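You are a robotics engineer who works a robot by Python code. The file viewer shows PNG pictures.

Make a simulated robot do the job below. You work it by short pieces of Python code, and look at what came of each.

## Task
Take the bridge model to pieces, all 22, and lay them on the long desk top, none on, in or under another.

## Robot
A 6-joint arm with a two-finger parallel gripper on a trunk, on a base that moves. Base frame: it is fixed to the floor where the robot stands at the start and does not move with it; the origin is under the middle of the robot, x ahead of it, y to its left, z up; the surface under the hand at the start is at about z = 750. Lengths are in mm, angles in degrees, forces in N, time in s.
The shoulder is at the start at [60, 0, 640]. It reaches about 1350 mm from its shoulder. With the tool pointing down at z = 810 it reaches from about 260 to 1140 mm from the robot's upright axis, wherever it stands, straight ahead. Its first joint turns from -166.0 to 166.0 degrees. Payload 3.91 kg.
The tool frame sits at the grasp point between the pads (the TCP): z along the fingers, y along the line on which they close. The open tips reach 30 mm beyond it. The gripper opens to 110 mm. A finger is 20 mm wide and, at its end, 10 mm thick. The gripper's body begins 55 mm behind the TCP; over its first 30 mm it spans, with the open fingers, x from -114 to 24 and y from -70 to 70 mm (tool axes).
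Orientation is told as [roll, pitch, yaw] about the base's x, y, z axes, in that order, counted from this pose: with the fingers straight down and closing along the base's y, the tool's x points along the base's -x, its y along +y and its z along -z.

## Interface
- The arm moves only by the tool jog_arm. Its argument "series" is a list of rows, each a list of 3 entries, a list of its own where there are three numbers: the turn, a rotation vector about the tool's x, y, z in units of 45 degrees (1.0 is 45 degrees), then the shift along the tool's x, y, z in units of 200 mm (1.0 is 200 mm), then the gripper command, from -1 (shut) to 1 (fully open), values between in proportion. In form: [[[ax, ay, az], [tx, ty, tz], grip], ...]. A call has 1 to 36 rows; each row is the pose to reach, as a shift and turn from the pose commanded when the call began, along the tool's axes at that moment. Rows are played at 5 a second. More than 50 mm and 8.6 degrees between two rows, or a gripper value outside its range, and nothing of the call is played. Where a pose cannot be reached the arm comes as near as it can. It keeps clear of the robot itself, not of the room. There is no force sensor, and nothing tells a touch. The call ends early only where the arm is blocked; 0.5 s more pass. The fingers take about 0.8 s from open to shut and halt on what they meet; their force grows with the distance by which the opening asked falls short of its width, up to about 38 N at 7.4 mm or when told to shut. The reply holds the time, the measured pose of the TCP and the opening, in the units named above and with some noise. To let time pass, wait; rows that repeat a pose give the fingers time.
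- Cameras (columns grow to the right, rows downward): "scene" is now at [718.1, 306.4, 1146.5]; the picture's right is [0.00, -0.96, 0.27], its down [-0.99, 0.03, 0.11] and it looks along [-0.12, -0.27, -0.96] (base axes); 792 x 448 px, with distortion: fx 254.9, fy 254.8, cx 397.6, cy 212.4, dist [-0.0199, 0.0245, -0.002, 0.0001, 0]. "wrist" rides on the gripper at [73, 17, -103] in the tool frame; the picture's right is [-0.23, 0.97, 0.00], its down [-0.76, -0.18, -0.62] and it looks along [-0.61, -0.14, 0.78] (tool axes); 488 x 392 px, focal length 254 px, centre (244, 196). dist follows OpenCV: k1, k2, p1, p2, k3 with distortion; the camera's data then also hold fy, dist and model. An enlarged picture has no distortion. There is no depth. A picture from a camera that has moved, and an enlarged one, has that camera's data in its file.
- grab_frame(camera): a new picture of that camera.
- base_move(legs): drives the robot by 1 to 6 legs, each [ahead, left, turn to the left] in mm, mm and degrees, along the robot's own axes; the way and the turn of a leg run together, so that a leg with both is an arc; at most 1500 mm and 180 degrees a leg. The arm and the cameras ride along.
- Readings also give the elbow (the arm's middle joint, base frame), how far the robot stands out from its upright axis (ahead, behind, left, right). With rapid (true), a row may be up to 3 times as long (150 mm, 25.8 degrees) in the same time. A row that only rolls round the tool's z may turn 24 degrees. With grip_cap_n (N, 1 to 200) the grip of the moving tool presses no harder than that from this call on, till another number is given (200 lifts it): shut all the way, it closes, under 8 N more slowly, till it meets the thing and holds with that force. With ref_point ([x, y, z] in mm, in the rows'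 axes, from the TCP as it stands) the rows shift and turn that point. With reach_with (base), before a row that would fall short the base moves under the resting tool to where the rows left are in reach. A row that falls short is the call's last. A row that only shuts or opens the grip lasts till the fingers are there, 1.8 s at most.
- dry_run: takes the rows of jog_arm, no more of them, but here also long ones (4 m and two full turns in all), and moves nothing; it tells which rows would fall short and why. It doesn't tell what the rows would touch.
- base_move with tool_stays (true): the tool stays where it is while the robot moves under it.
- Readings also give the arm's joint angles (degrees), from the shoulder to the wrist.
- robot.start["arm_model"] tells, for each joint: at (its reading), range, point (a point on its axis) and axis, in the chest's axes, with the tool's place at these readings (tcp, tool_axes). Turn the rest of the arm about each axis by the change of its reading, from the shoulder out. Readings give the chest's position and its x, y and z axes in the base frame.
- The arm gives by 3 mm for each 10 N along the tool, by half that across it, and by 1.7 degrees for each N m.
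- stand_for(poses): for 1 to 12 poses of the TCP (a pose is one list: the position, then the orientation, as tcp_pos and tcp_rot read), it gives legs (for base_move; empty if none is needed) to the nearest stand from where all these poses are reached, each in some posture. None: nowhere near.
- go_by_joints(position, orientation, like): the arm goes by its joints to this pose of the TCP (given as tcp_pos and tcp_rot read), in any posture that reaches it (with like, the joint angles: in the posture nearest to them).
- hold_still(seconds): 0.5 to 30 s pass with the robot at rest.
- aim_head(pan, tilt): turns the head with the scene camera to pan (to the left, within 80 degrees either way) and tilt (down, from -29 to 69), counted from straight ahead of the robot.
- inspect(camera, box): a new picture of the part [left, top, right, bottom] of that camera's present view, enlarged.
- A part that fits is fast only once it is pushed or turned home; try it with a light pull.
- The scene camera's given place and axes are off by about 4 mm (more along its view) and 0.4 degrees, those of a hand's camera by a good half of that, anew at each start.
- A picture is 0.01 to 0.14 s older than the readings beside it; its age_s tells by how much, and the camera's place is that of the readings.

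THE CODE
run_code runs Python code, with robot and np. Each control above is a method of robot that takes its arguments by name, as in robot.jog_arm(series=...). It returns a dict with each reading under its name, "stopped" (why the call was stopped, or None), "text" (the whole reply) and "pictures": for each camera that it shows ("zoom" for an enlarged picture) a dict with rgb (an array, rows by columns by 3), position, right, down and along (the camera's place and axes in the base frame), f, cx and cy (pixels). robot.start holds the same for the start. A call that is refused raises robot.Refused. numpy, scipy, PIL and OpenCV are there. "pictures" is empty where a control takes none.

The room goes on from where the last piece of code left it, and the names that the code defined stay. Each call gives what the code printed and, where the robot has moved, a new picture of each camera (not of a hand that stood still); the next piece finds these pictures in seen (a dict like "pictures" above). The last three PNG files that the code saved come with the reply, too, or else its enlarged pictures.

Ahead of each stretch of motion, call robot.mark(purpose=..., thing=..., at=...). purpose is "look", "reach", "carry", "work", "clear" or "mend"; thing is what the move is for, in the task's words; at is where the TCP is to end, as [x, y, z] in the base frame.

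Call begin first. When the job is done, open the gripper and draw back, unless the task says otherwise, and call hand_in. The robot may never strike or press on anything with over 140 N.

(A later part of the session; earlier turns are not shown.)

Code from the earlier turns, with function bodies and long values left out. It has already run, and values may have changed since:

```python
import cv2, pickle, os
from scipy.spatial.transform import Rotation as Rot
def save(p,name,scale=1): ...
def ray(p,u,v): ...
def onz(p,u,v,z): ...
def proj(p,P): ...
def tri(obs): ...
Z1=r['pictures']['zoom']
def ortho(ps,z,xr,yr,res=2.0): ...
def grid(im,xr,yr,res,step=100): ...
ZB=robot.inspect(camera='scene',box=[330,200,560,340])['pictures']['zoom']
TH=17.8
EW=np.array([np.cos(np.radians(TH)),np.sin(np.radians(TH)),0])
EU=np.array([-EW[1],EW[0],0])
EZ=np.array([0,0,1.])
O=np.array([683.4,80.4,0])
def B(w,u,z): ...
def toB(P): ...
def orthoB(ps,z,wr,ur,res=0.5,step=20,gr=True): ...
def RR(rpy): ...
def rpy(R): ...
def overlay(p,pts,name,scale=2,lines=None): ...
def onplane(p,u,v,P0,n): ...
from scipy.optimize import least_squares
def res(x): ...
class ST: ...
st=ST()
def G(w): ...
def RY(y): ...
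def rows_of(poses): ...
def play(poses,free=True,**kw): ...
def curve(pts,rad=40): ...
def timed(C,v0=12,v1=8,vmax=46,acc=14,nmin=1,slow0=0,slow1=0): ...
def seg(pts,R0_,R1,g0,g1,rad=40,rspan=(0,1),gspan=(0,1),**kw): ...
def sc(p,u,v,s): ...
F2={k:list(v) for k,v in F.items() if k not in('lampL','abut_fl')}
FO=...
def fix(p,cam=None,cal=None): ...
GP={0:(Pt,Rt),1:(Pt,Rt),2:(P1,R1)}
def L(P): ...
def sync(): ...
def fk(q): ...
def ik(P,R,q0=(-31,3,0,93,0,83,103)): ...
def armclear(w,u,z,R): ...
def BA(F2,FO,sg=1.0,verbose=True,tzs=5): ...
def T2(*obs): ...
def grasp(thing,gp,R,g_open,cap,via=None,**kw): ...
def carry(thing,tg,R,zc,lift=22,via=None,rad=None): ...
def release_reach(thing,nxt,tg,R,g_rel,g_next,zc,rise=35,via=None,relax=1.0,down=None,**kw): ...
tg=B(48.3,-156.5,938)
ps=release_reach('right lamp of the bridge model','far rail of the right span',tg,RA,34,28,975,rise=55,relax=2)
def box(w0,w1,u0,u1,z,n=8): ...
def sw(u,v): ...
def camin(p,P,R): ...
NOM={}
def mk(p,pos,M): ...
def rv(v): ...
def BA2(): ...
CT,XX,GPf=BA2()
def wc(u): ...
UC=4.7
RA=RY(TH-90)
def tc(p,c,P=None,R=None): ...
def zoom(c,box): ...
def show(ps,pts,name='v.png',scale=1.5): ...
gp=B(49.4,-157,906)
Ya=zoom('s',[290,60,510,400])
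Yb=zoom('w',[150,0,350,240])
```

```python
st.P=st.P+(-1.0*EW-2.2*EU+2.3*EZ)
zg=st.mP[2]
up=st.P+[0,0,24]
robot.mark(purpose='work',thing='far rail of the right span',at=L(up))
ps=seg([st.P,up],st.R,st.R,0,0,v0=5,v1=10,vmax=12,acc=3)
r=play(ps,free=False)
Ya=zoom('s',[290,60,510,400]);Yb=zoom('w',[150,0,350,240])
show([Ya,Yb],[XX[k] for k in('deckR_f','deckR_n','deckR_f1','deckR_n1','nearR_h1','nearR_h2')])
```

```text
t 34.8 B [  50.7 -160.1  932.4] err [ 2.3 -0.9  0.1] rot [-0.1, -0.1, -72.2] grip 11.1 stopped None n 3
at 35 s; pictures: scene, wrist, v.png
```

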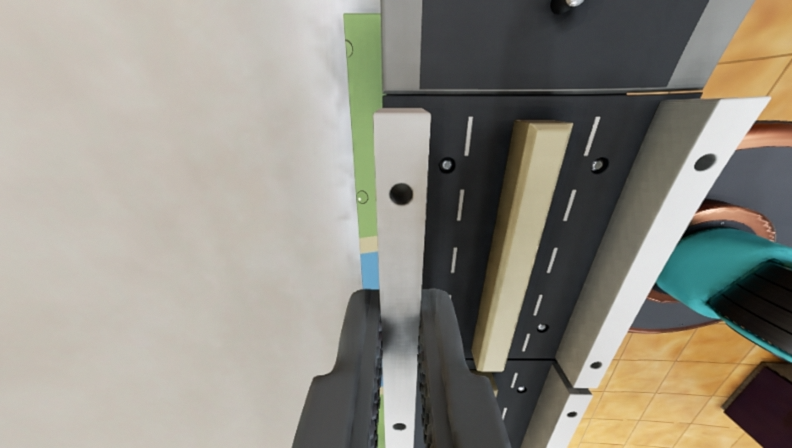

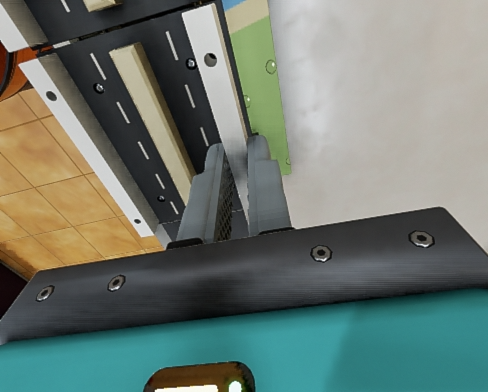

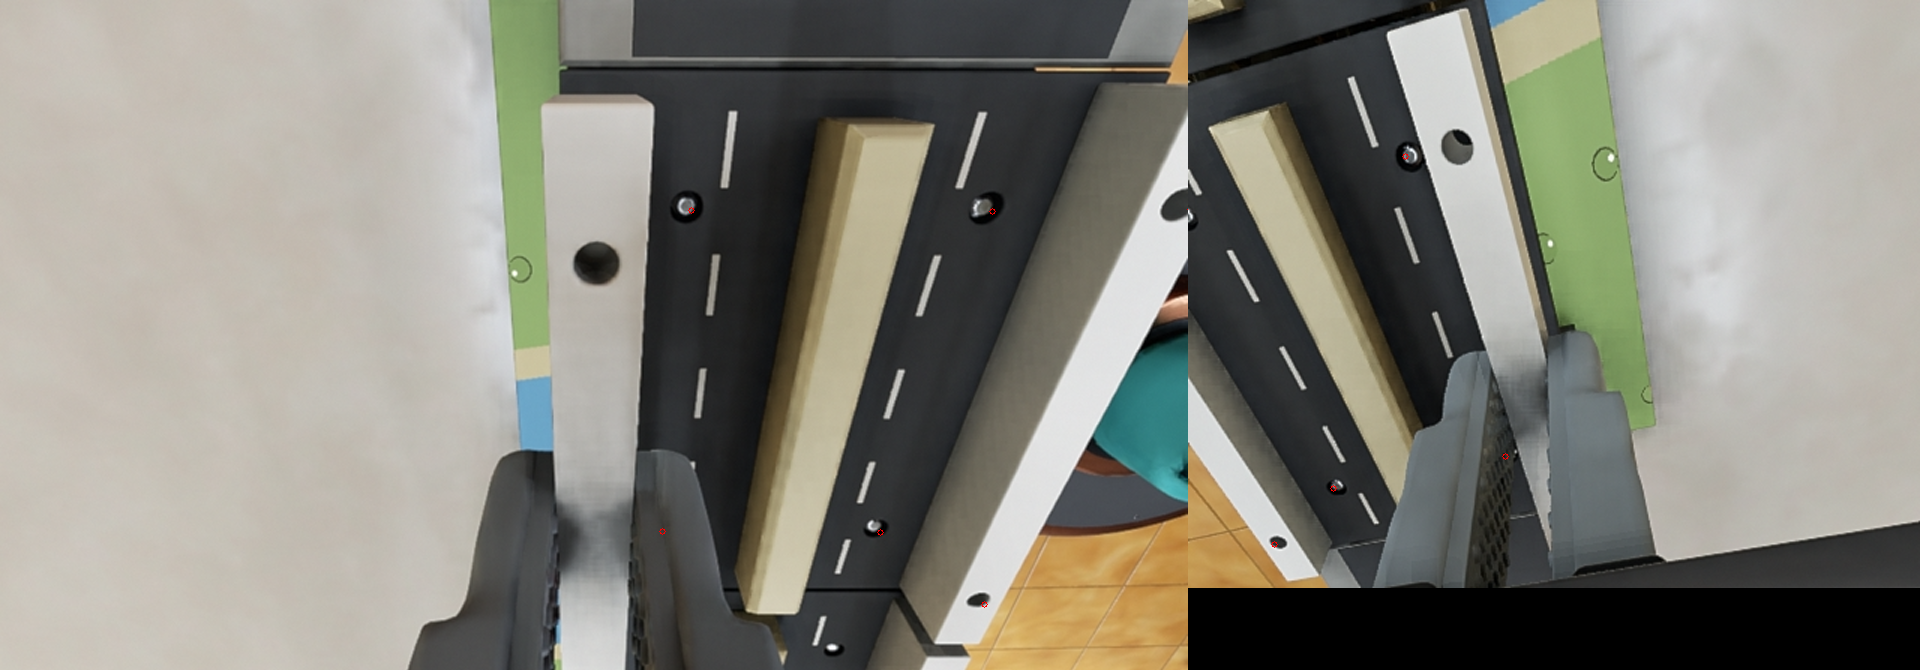

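```python
HD=121.2   # deck top above the desk
COL={'R':-192,'M':5,'L':202}
def carry(thing,tg,R,zc,lift=22,via=None,rad=None,v0=7):
    robot.mark(purpose='carry',thing=thing,at=L(tg))
    a=st.P.copy();a[2]=zc;b=tg.copy();b[2]=zc
    pts=[st.P,a]+(via or [])+[b,tg]
    rd=rad or [(max(zc-st.P[2]-lift,1),70)]+[80]*len(via or [])+[(110,min(110,zc-tg[2]-25))]
    ps=seg(pts,st.R,R,0,0,rad=rd,v0=v0,v1=4,slow0=8 if v0<10 else 0,slow1=2,acc=12,rspan=(.2,.8))
    return play(ps,free=False)
tg=B(286,COL['R'],st.P[2]-24-HD)
r=carry('far rail of the right span',tg,RA,950,lift=2,v0=14)
Ya=zoom('s',[290,60,510,400])
tg=B(-46.5,-157.7,938)
ps=release_reach('far rail of the right span','near rail of the right span',tg,RA,28,28,965,rise=25)
r=play(ps,free=False)
Yc=zoom('s',[290,60,510,400]);Yb=zoom('w',[150,0,350,240])
show([Yc,Yb],box(-54,-42,-225,-90,889.3))
```

```text
t 37.5 B [ 286.1 -195.8  787.1] err [ 0.1 -3.8  0. ] rot [-0.1, -0.1, -72.2] grip 11.1 stopped None n 11
t 38.1 B [ 286.1 -193.5  788.2] err [ 0.1 -1.5  0.1] rot [-0.1, -0.1, -72.2] grip 27.7 stopped None n 1
t 41.1 B [ -45.7 -158.5  939.8] err [ 0.8 -0.8  1.8] rot [-0.1, 0.0, -72.2] grip 27.7 stopped None n 13
at 41 s; pictures: scene, wrist, v.png
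```

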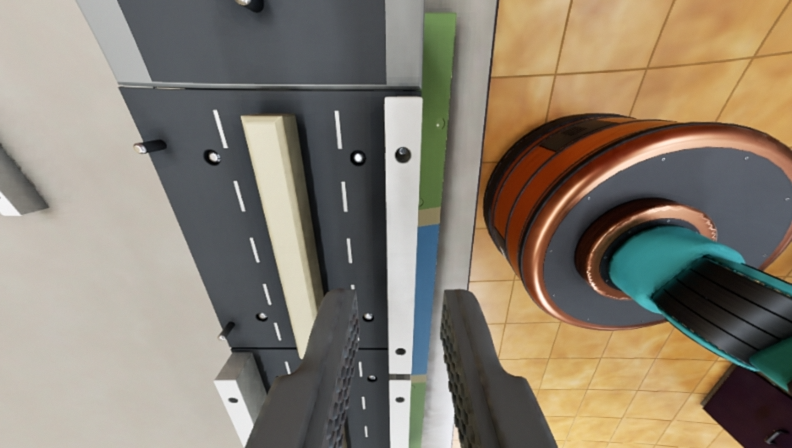

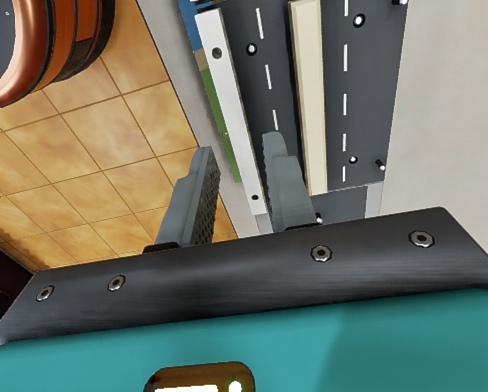

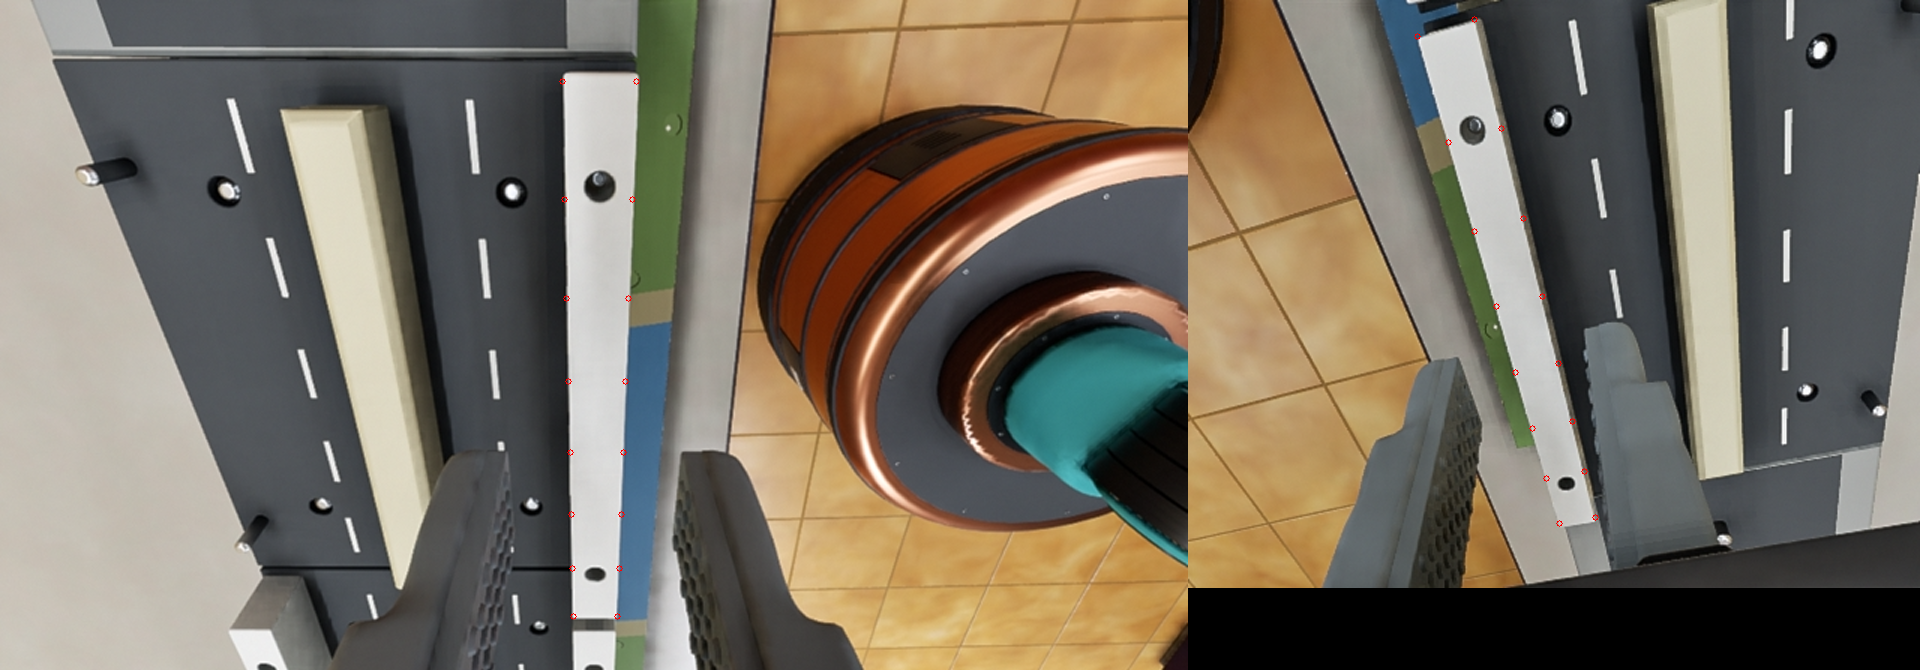

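```python
def next_grasp(thing,nxt,gp,R,g_rel,g_open,zc,cap,**kw):
    ps=release_reach(thing,nxt,gp,R,g_rel,g_open,zc,down=max(5,zc-gp[2]-30),v1=6,acc=12,**kw)
    ps+=[(gp,R,0)]
    return play(ps,free=False,grip_cap_n=cap)
gp=B(-47.0,-157.5,906)
r=grasp('near rail of the right span',gp,RA,28,25)
assert 9.5<r['grip_width']<13
r=carry('near rail of the right span',B(244,COL['R'],st.P[2]-HD),RA,958,lift=18)
assert 9.5<r['grip_width']<13
Ya=zoom('s',[200,60,600,400])
r=next_grasp('near rail of the right span','far rail of the middle span',B(49.2,UC,906),RA,28,28,962,25,rise=25)
Yc=zoom('s',[290,0,510,400]);Yb=zoom('w',[150,0,350,240])
save(Ya,'a.png')
show([Yc,Yb],box(42,54,UC-88,UC+88,889.3))
```

```text
t 42.8 B [ -45.9 -155.4  907.2] err [1.1 2.1 1.2] rot [0.2, 0.0, -72.1] grip 11.1 stopped None n 3
t 46.1 B [ 243.9 -193.2  786. ] err [-0.1 -1.2  1.2] rot [-0.1, -0.1, -72.6] grip 11.1 stopped None n 15
t 47.0 B [ 244.6 -193.4  788.5] err [ 0.6 -1.4  2.7] rot [-0.1, -0.1, -72.6] grip 28.1 stopped None n 1
t 51.1 B [ 52.    3.6 908.1] err [ 2.8 -1.1  2.1] rot [0.2, 0.0, -72.6] grip 11.2 stopped None n 14
at 51 s; pictures: scene, wrist, a.png, v.png
```

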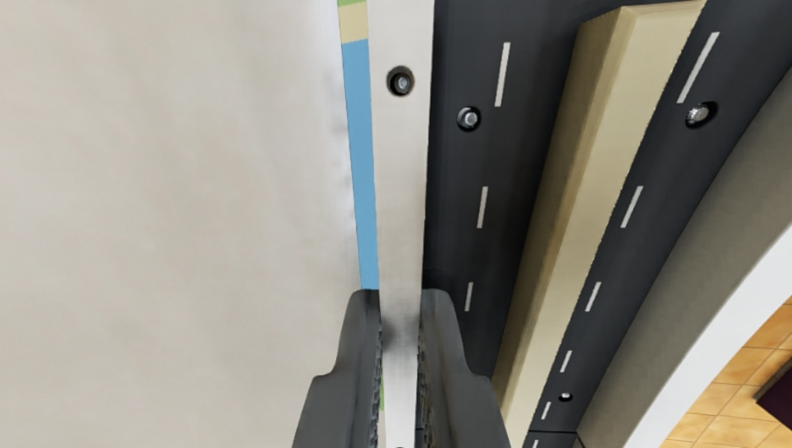

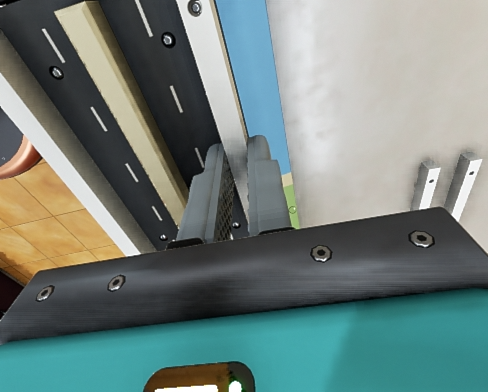

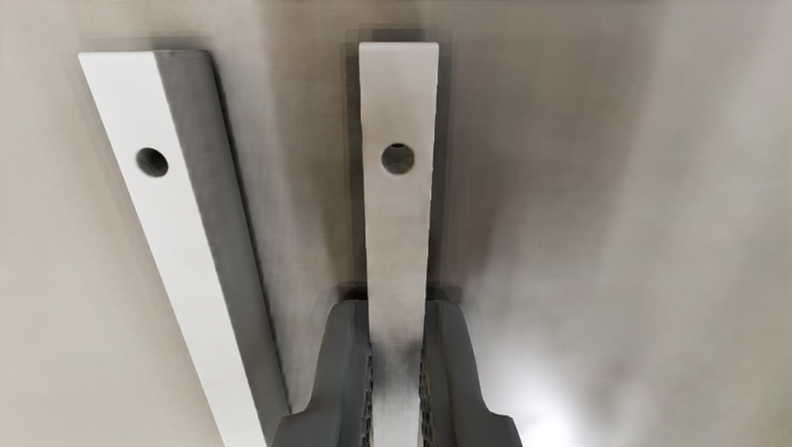

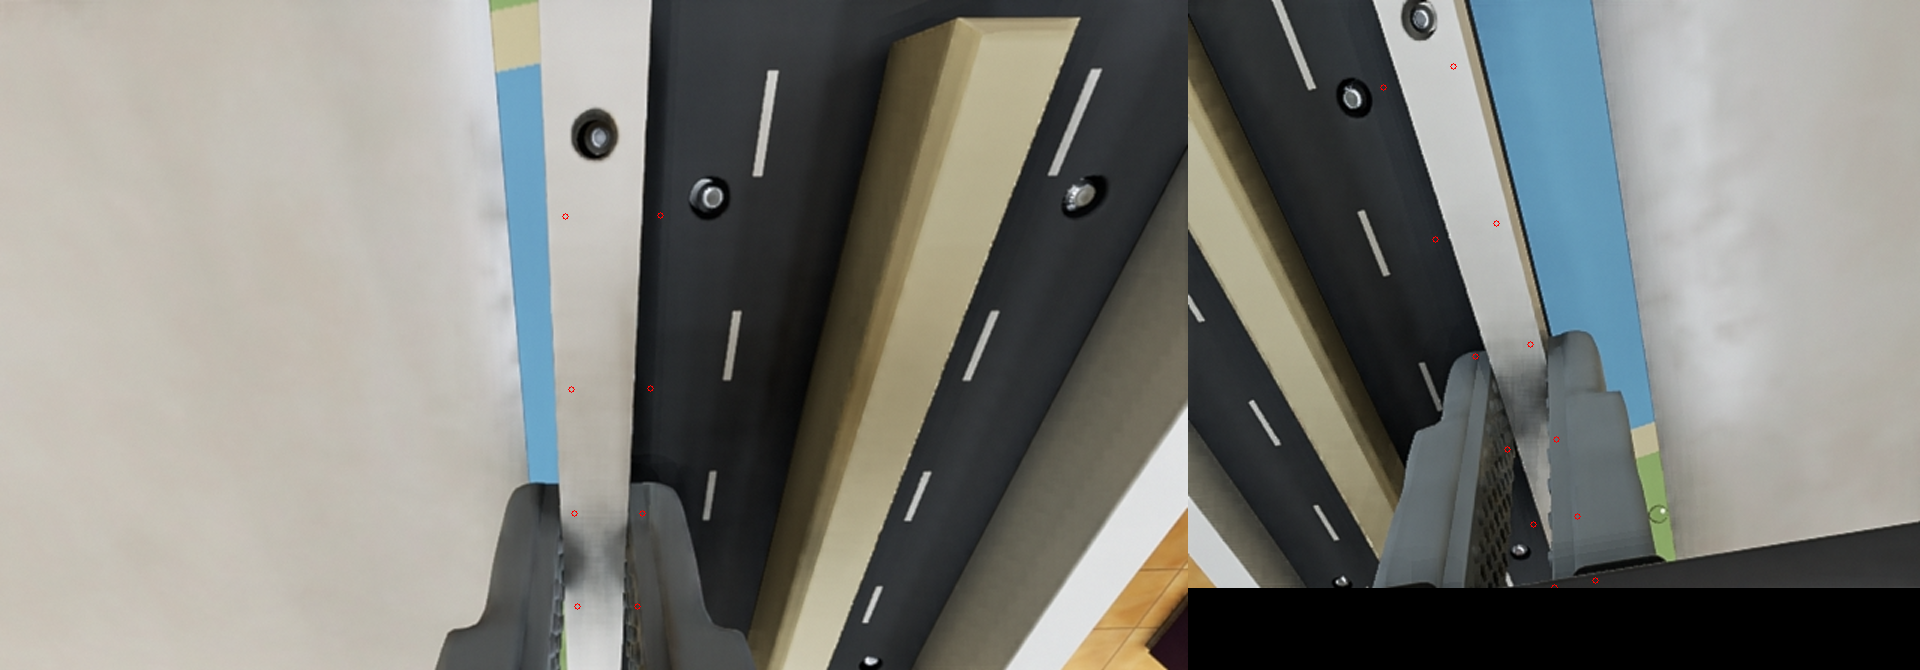

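```python
def Z(p,u,v,z,s=1.5,off=0): return toB(onz(p,(u-off+.5)/s-.5,(v+.5)/s-.5,z))
print('pin far',Z(Yc,713,197,872),'hole far',Z(Yc,709,197,873),'pin near',Z(Yc,1081,195,872),'hole',Z(Yc,1084,195,873),'rail hole',Z(Yc,595,134,889.3))
print('pin far',Z(Yb,1352,99,872,off=1188),'hole far',Z(Yb,1354,97,873,off=1188),'rail hole',Z(Yb,1419,18,889.3,off=1188))
print('base edge',Z(Yc,497,100,768.6),Z(Yc,527,450,768.6),Z(Yb,1607,100,768.6,off=1188),Z(Yb,1665,500,768.6,off=1188))
```

```text
pin far [ 32.5 -58.8 872. ] hole far [ 33.4 -58.9 873. ] pin near [-26.8 -58.7 872. ] hole [-26.2 -58.8 873. ] rail hole [ 51.7 -67.4 889.3]
pin far [ 33.   66.2 872. ] hole far [ 33.8  66.4 873. ] rail hole [ 52.4  74.8 889.3]
base edge [ 86.4 -83.5 768.6] [ 86.5  71.4 768.6] [ 86.7  39.3 768.6] [  85.3 -140.9  768.6]
at 51 s; pictures: none, as the robot has not moved
```

```python
st.P=st.P+(2.0*EW-0.6*EU+1.8*EZ)
def carry(thing,tg,R,zc,lift=22,via=None,rad=None,v0=7,dw=0,du=0,rspan=(.2,.8),slow0=8):
    robot.mark(purpose='carry',thing=thing,at=L(tg))
    s0=st.P+dw*EW+du*EU
    a=s0.copy();a[2]=zc;b=tg.copy();b[2]=zc
    pts=[s0,a]+(via or [])+[b,tg]
    rd=rad or [(max(zc-st.P[2]-lift,1),70)]+[80]*len(via or [])+[(110,min(110,zc-tg[2]-25))]
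    ps=seg(pts,st.R,R,0,0,rad=rd,v0=v0,v1=4,slow0=slow0,slow1=2,acc=12,rspan=rspan)
    if abs(dw)+abs(du)>1: ps=[(s0+[0,0,1],st.R,0)]+ps
    return play(ps,free=False)
r=carry('far rail of the middle span',B(286,COL['M'],st.P[2]-HD),RA,958,lift=18,dw=-2.0)
assert 9.5<r['grip_width']<13
Ya=zoom('s',[200,0,600,400])
r=next_grasp('far rail of the middle span','near rail of the middle span',B(-46.5,UC,907),RA,28,28,965,25,rise=25)
Yc=zoom('s',[290,0,510,400]);Yb=zoom('w',[150,0,350,240])
save(Ya,'a.png')
show([Yc,Yb],box(-54,-42,UC-88,UC+88,889.3))
```

```text
t 54.4 B [285.5   5.7 786. ] err [-0.5  0.7 -0.6] rot [0.0, -0.1, -72.6] grip 11.2 stopped None n 15
t 55.5 B [285.9   5.7 786. ] err [-0.1  0.7 -1.6] rot [-0.1, -0.1, -72.6] grip 28.1 stopped None n 1
t 60.2 B [-46.3   2.8 906.4] err [ 0.2 -1.9 -0.6] rot [-0.3, -0.1, -72.6] grip 10.6 stopped None n 15
at 60 s; pictures: scene, wrist, a.png, v.png
```

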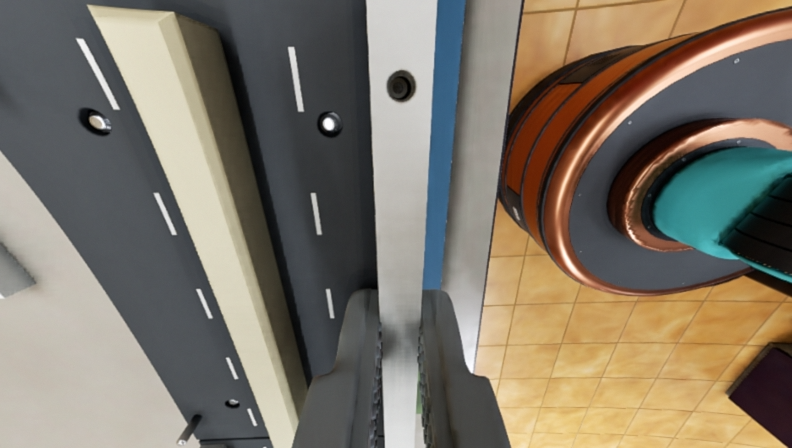

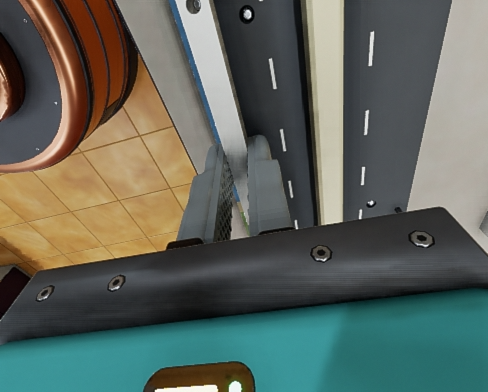

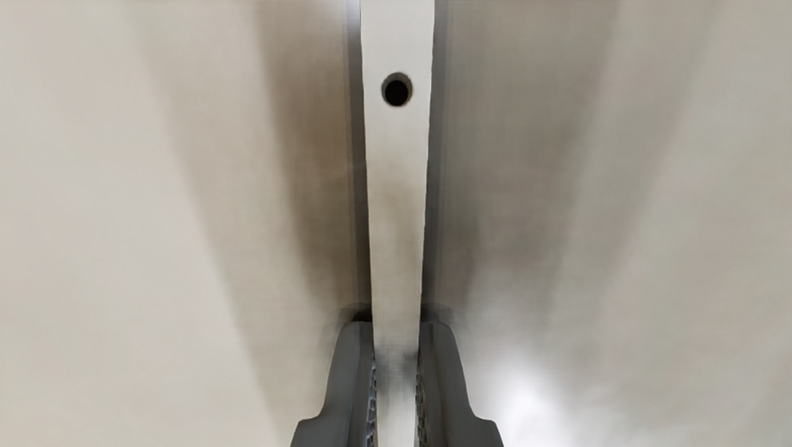

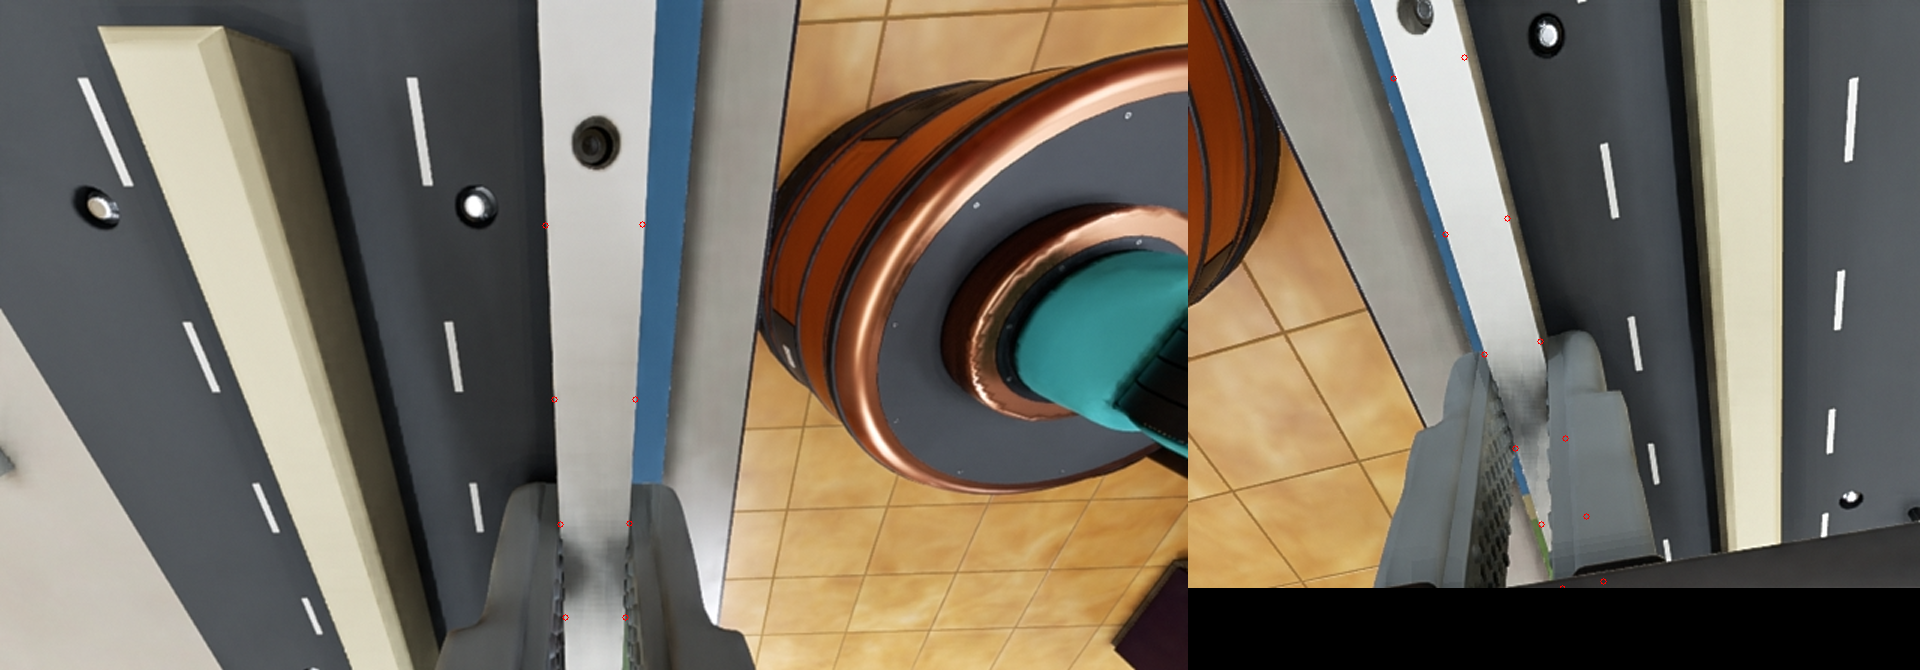

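```python
st.R=rv([0,0,-0.25])@st.R
r=carry('near rail of the middle span',B(244,COL['M'],st.P[2]-HD),RA,958,lift=18)
assert 9.5<r['grip_width']<13
r=next_grasp('near rail of the middle span','far rail of the left span',B(49.5,167,907),RA,28,28,962,25,rise=25)
Yc=zoom('s',[290,0,510,400]);Yb=zoom('w',[150,0,350,240])
show([Yc,Yb],box(-54+96,-42+96,99,235,889.3),'v0.png',1)
assert 9.5<r['grip_width']<13
dw=49.8-toB(st.mP)[0];print(dw)
r=carry('far rail of the left span',B(286,COL['L'],st.P[2]-HD),RA,958,lift=18,dw=dw*.7 if abs(dw)>1.2 else 0)
assert 9.5<r['grip_width']<13
r=next_grasp('far rail of the left span','near rail of the left span',B(-46.4,167,907),RA,28,28,965,25,rise=25)
Yc=zoom('s',[290,0,510,400]);Yb=zoom('w',[150,0,350,240])
show([Yc,Yb],box(-54,-42,99,235,889.3),'v.png',1)
```

```text
t 63.8 B [244.1   6.5 785.7] err [ 0.1  1.5 -0.1] rot [-0.1, -0.2, -72.1] grip 10.6 stopped None n 15
t 64.3 B [244.   6. 786.] err [ 0.   1.  -0.8] rot [-0.1, -0.2, -72.1] grip 27.9 stopped None n 1
t 68.1 B [ 50.6 168.2 905.9] err [ 1.1  1.2 -1.1] rot [-0.2, -0.3, -72.1] grip 10.9 stopped None n 13
-0.8332814947465721
t 71.4 B [285.4 202.  785.4] err [-0.6  0.  -0.4] rot [-0.2, -0.3, -72.1] grip 10.9 stopped None n 14
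t 72.4 B [285.5 202.  785.7] err [-0.5 -0.  -1.1] rot [-0.2, -0.3, -72.1] grip 27.9 stopped None n 1
t 76.7 B [-47.8 168.9 905.7] err [-1.4  1.9 -1.3] rot [-0.2, -0.4, -72.1] grip 11.0 stopped None n 15
at 77 s; pictures: scene, wrist, v0.png, v.png
```

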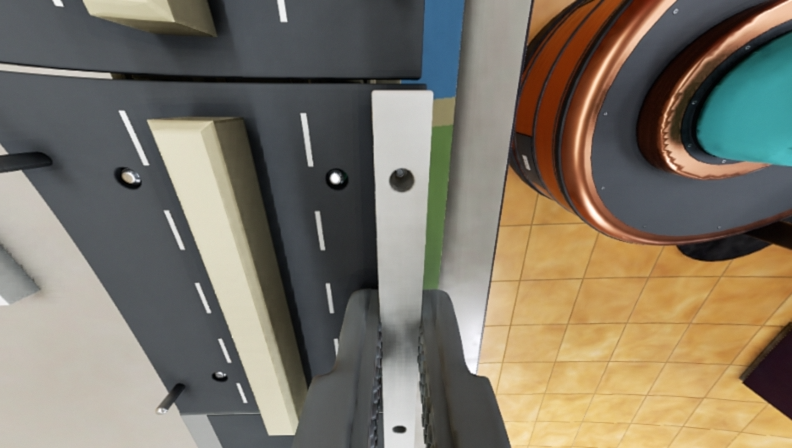

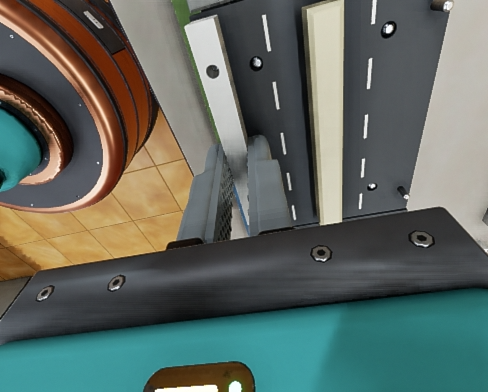

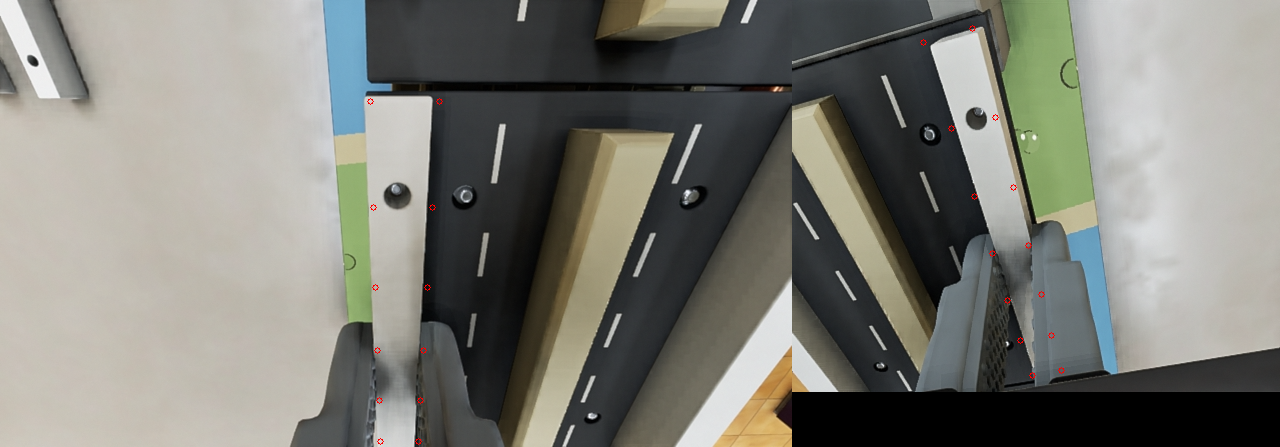

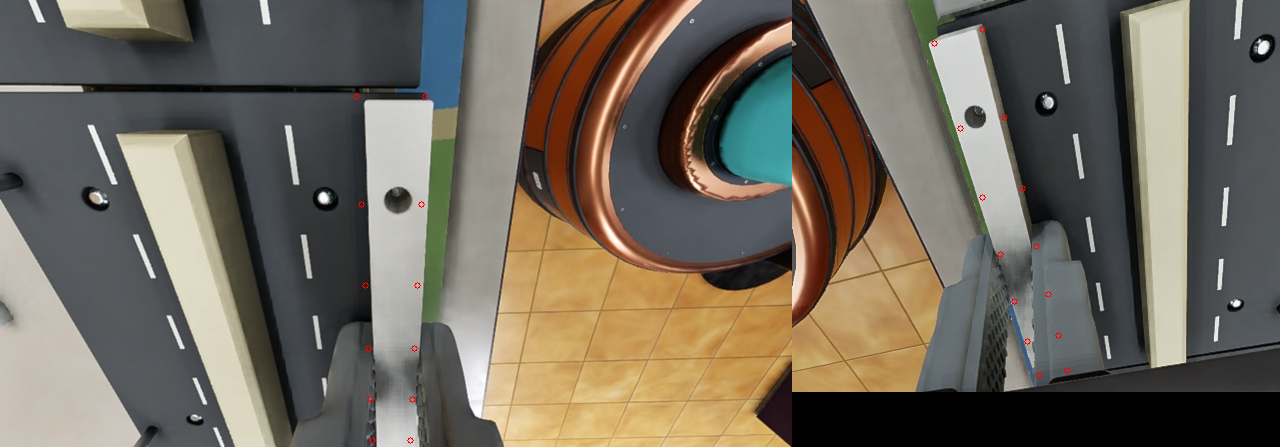

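```python
st.R=rv([-0.15,-0.25,0])@st.R
r=carry('near rail of the left span',B(244,COL['L'],st.P[2]-HD),RA,958,lift=18,dw=1.0)
assert 9.5<r['grip_width']<13
robot.mark(purpose='look',thing='underside of the bridge model',at=L(st.mP))
a=robot.aim_head(pan=-62,tilt=12)
print(a['text'])
SV=robot.grab_frame(camera='scene')['pictures']['scene']
def rot90(p): return np.ascontiguousarray(np.rot90(p['rgb'],1))
save(rot90(SV),'side.png',2)
print(toB(SV['position']))
```

```text
t 80.2 B [243.6 202.5 785.4] err [-0.4  0.5 -0.4] rot [0.0, 0.1, -72.2] grip 11.0 stopped None n 15
t: 81.9
tcp_pos: [853.5, 347.7, 785.5]
tcp_rot: [0.0, 0.1, -72.2]
grip_width: 11.0
joint angles: [-23.7, 29.2, 0.0, 80.4, 0.0, 70.2, 95.7]
elbow: [361.3, 132.5, 1134.8]
robot x, y, heading: [2.3, -0.8, -0.0]
stands out: [917.0, 304.0, 447.0, 305.0]
chest position: [63.5, 2.2, 639.2]
chest axes: [[1.0, 0.0, -0.005], [0.0, 1.0, -0.0018], [0.005, 0.0018, 1.0]]
head pan, tilt: [-61.9, 12.1]
[159.6 111.5 870.9]
at 82 s; pictures: scene, wrist, side.png
```

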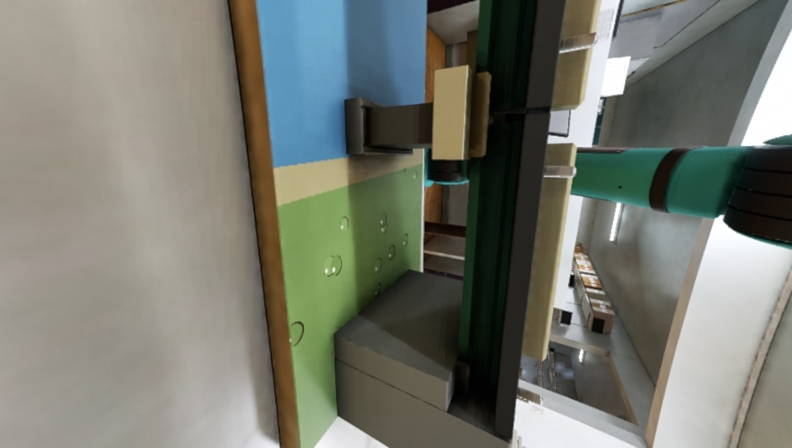

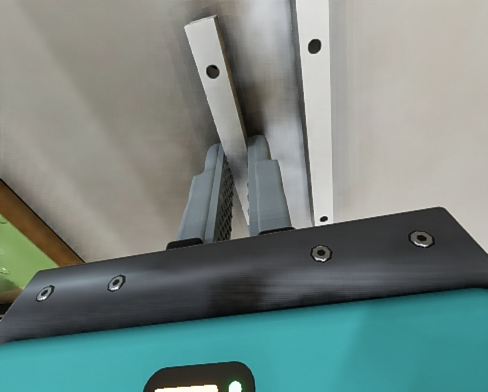

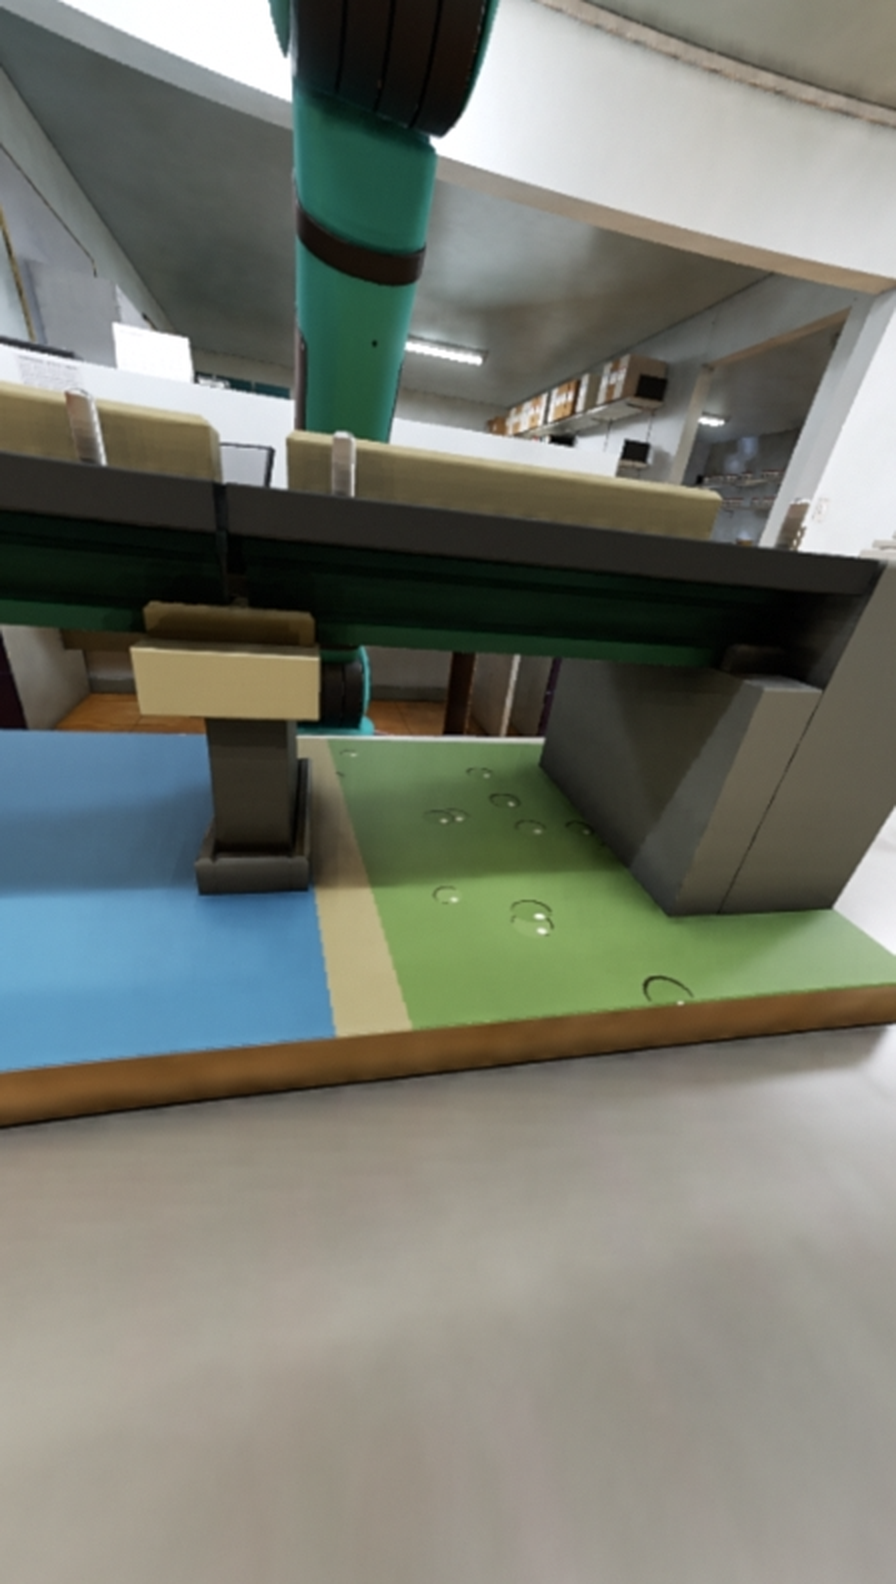

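```python
SZ1=robot.inspect(camera='scene',box=[330,40,610,200])['pictures']['zoom']
SZ2=robot.inspect(camera='scene',box=[320,260,600,448])['pictures']['zoom']
def orthoS(p,w,ur,zr,res=0.2,step=10,gain=1.0):
    us=np.arange(ur[0],ur[1],res);zs=np.arange(zr[1],zr[0],-res)
    Zz,U=np.meshgrid(zs,us,indexing='ij')
    P=O+w*EW+U.reshape(-1,1)*EU+Zz.reshape(-1,1)*EZ;uv=proj(p,P)
    out=cv2.remap(p['rgb'],uv[:,0].reshape(U.shape).astype('f4'),uv[:,1].reshape(U.shape).astype('f4'),cv2.INTER_CUBIC)
    out=(255*(out/255.)**(1/gain)).astype(np.uint8);ov=out.copy()
    for z in range(int(np.ceil(zr[0]/step)*step),int(zr[1]),step):
        v=int(round((zr[1]-z)/res));cv2.line(ov,(0,v),(out.shape[1],v),(255,0,0),1)
    for y in range(int(np.ceil(ur[0]/step)*step),int(ur[1]),step):
        u=int(round((y-ur[0])/res));cv2.line(ov,(u,0),(u,out.shape[0]),(0,0,255),1)
    out=cv2.addWeighted(ov,0.3,out,0.7,0)
    for z in range(int(np.ceil(zr[0]/step)*step),int(zr[1]),step): cv2.putText(out,str(z),(2,int((zr[1]-z)/res)-2),0,0.4,(255,0,0),1)
    for y in range(int(np.ceil(ur[0]/step)*step),int(ur[1]),step): cv2.putText(out,str(y),(int((y-ur[0])/res)+2,12),0,0.4,(0,0,255),1)
    return out
save(np.hstack([orthoS(SZ1,56.5,(50,140),(760,900),0.15,gain=1.8),orthoS(SZ2,56.5,(170,290),(760,900),0.15,gain=1.8)]),'s1.png')
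save((255*(rot90(SZ1)/255.)**(1/1.8)).astype(np.uint8),'s2.png',1.6)
print(toB(onplane(SV,275,200,B(86.3,0,0),EW)),toB(onplane(SV,253,200,B(86.3,0,0),EW)))
```

```text
[ 86.3 129.9 769.8] [ 86.3 131.2 753.7]
at 82 s; pictures: s1.png, s2.png
```

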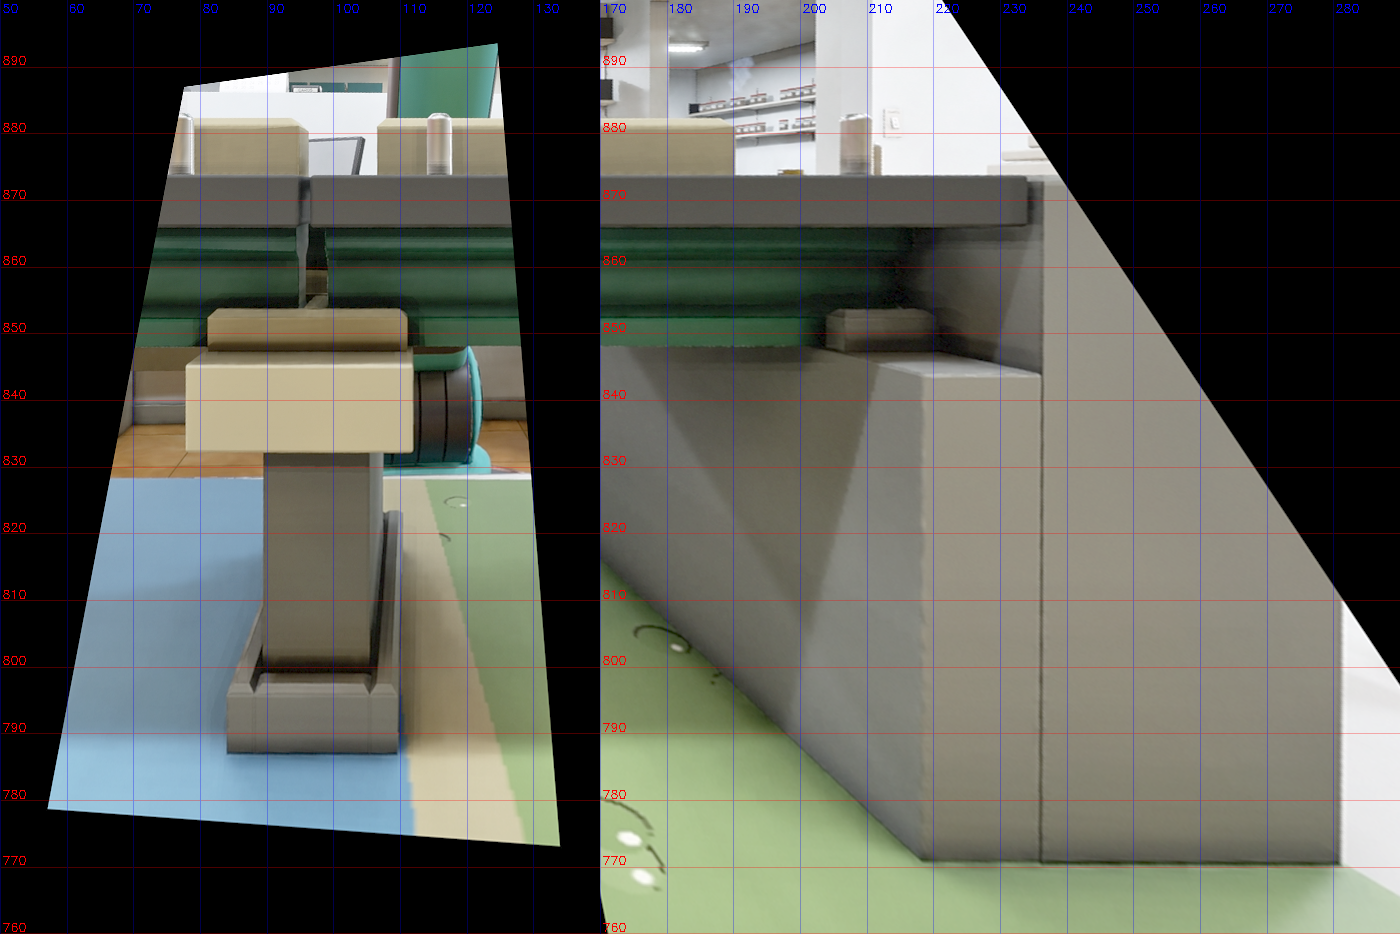

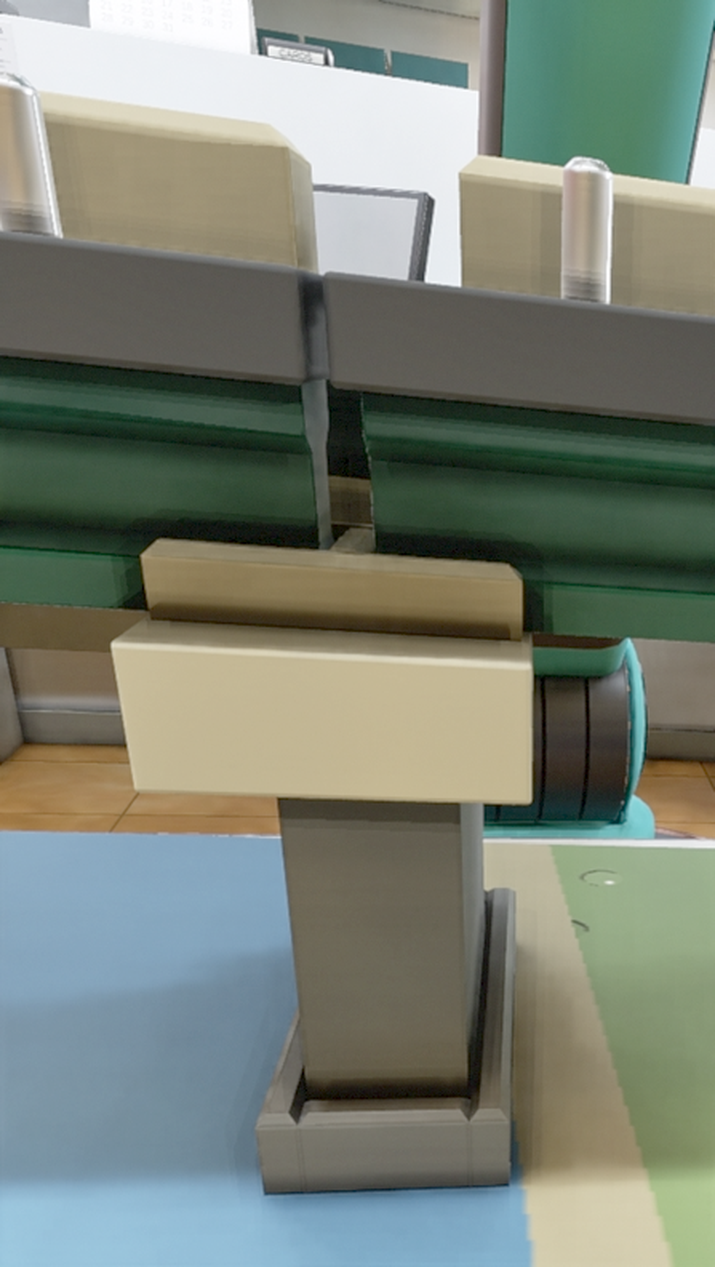

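```python
a=robot.aim_head(pan=0,tilt=25);print(a['head pan, tilt'])
r=next_grasp('near rail of the left span','left deck slab',B(1.5,167,906.5),RA,28,30,962,30,rise=25)
Yc=zoom('s',[200,0,600,400]);Yb=zoom('w',[100,0,400,240])
show([Yc,Yb],[XX[k] for k in('deck_fl','deck_nl','deck_fr','deck_nr')],'v.png',1.5)
```

```text
[-0.1, 25.0]
t 84.5 B [243.6 202.6 785.8] err [-0.4  0.6 -1. ] rot [-0.1, 0.1, -72.2] grip 28.3 stopped None n 1
t 88.1 B [  0.7 167.5 907. ] err [-0.8  0.5  0.5] rot [-0.4, 0.0, -72.2] grip 13.3 stopped None n 13
at 88 s; pictures: scene, wrist, v.png
```

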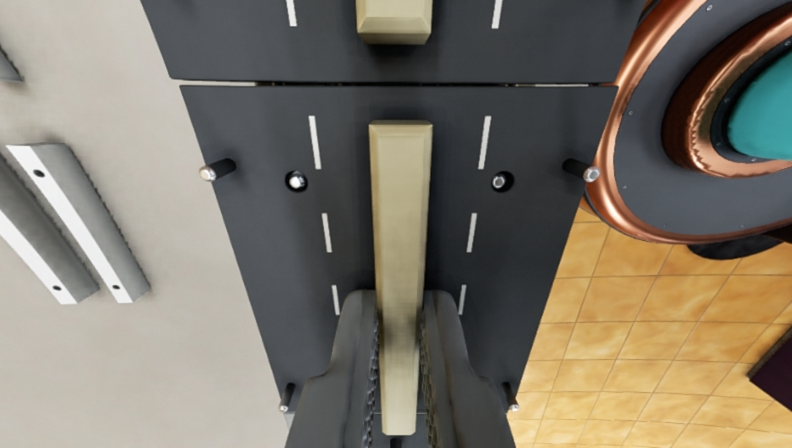

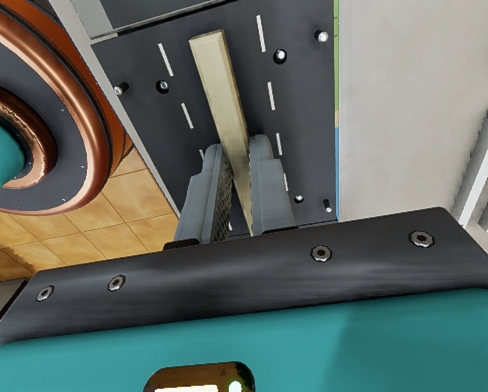

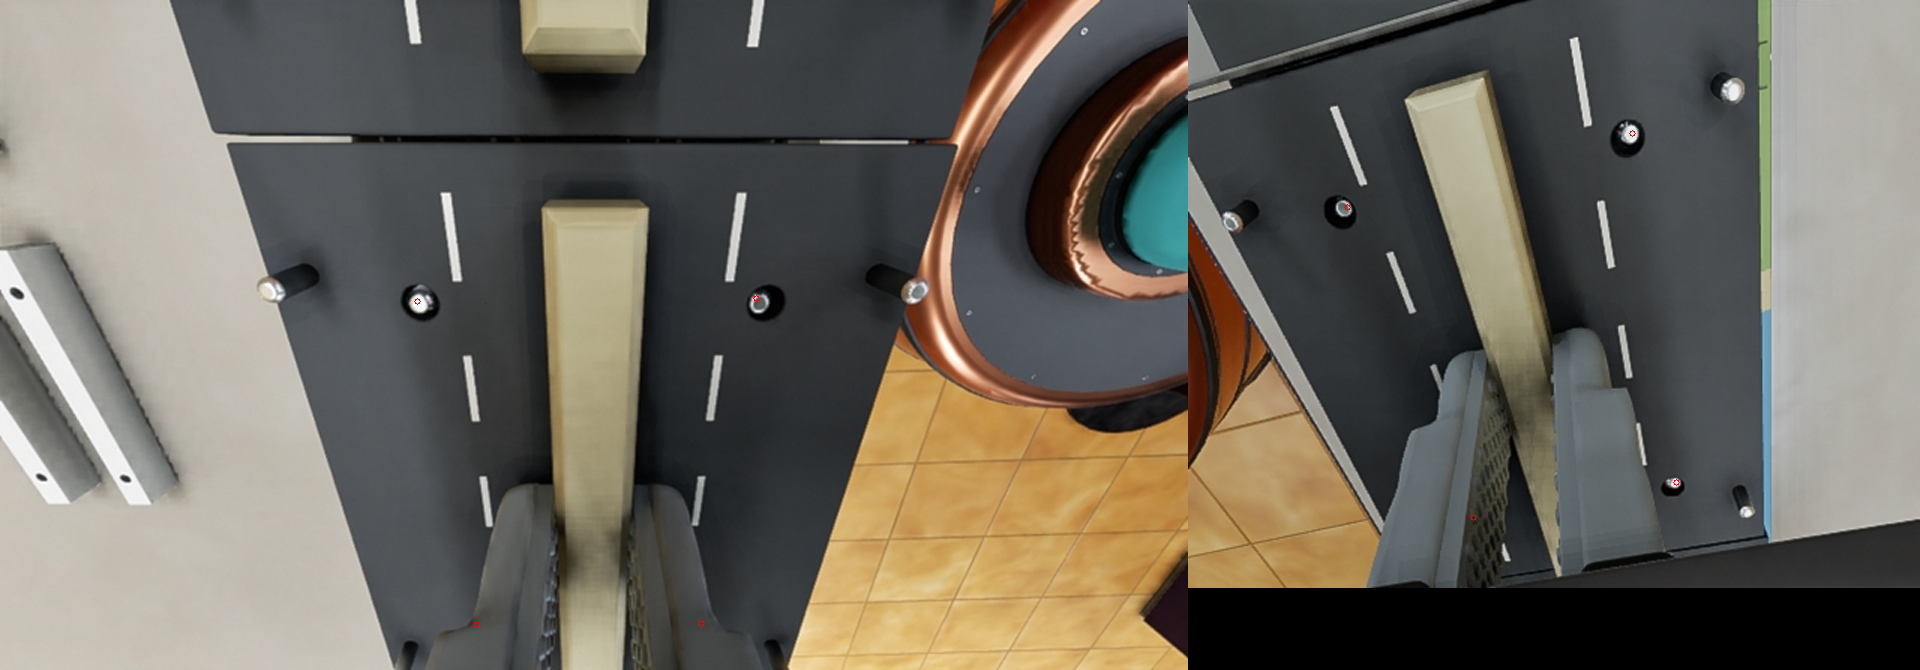

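```python
up=st.P+[0,0,26]+0.5*EW+0.4*EU
robot.mark(purpose='work',thing='left deck slab',at=L(up))
ps=seg([st.P+0.5*EW+0.4*EU,up],st.R,st.R,0,0,v0=4,v1=12,vmax=12,acc=3)
r=play(ps,free=False)
Yc=zoom('s',[200,0,600,400]);Yb=zoom('w',[100,0,400,240])
show([Yc,Yb],[XX[k] for k in('deck_fl','deck_nl','deck_fr','deck_nr')],'v.png',1.5)
```

```text
t 89.5 B [  1.7 167.7 931.4] err [-0.3  0.3 -1.1] rot [-0.4, -0.1, -72.2] grip 13.3 stopped None n 4
at 90 s; pictures: scene, wrist, v.png
```

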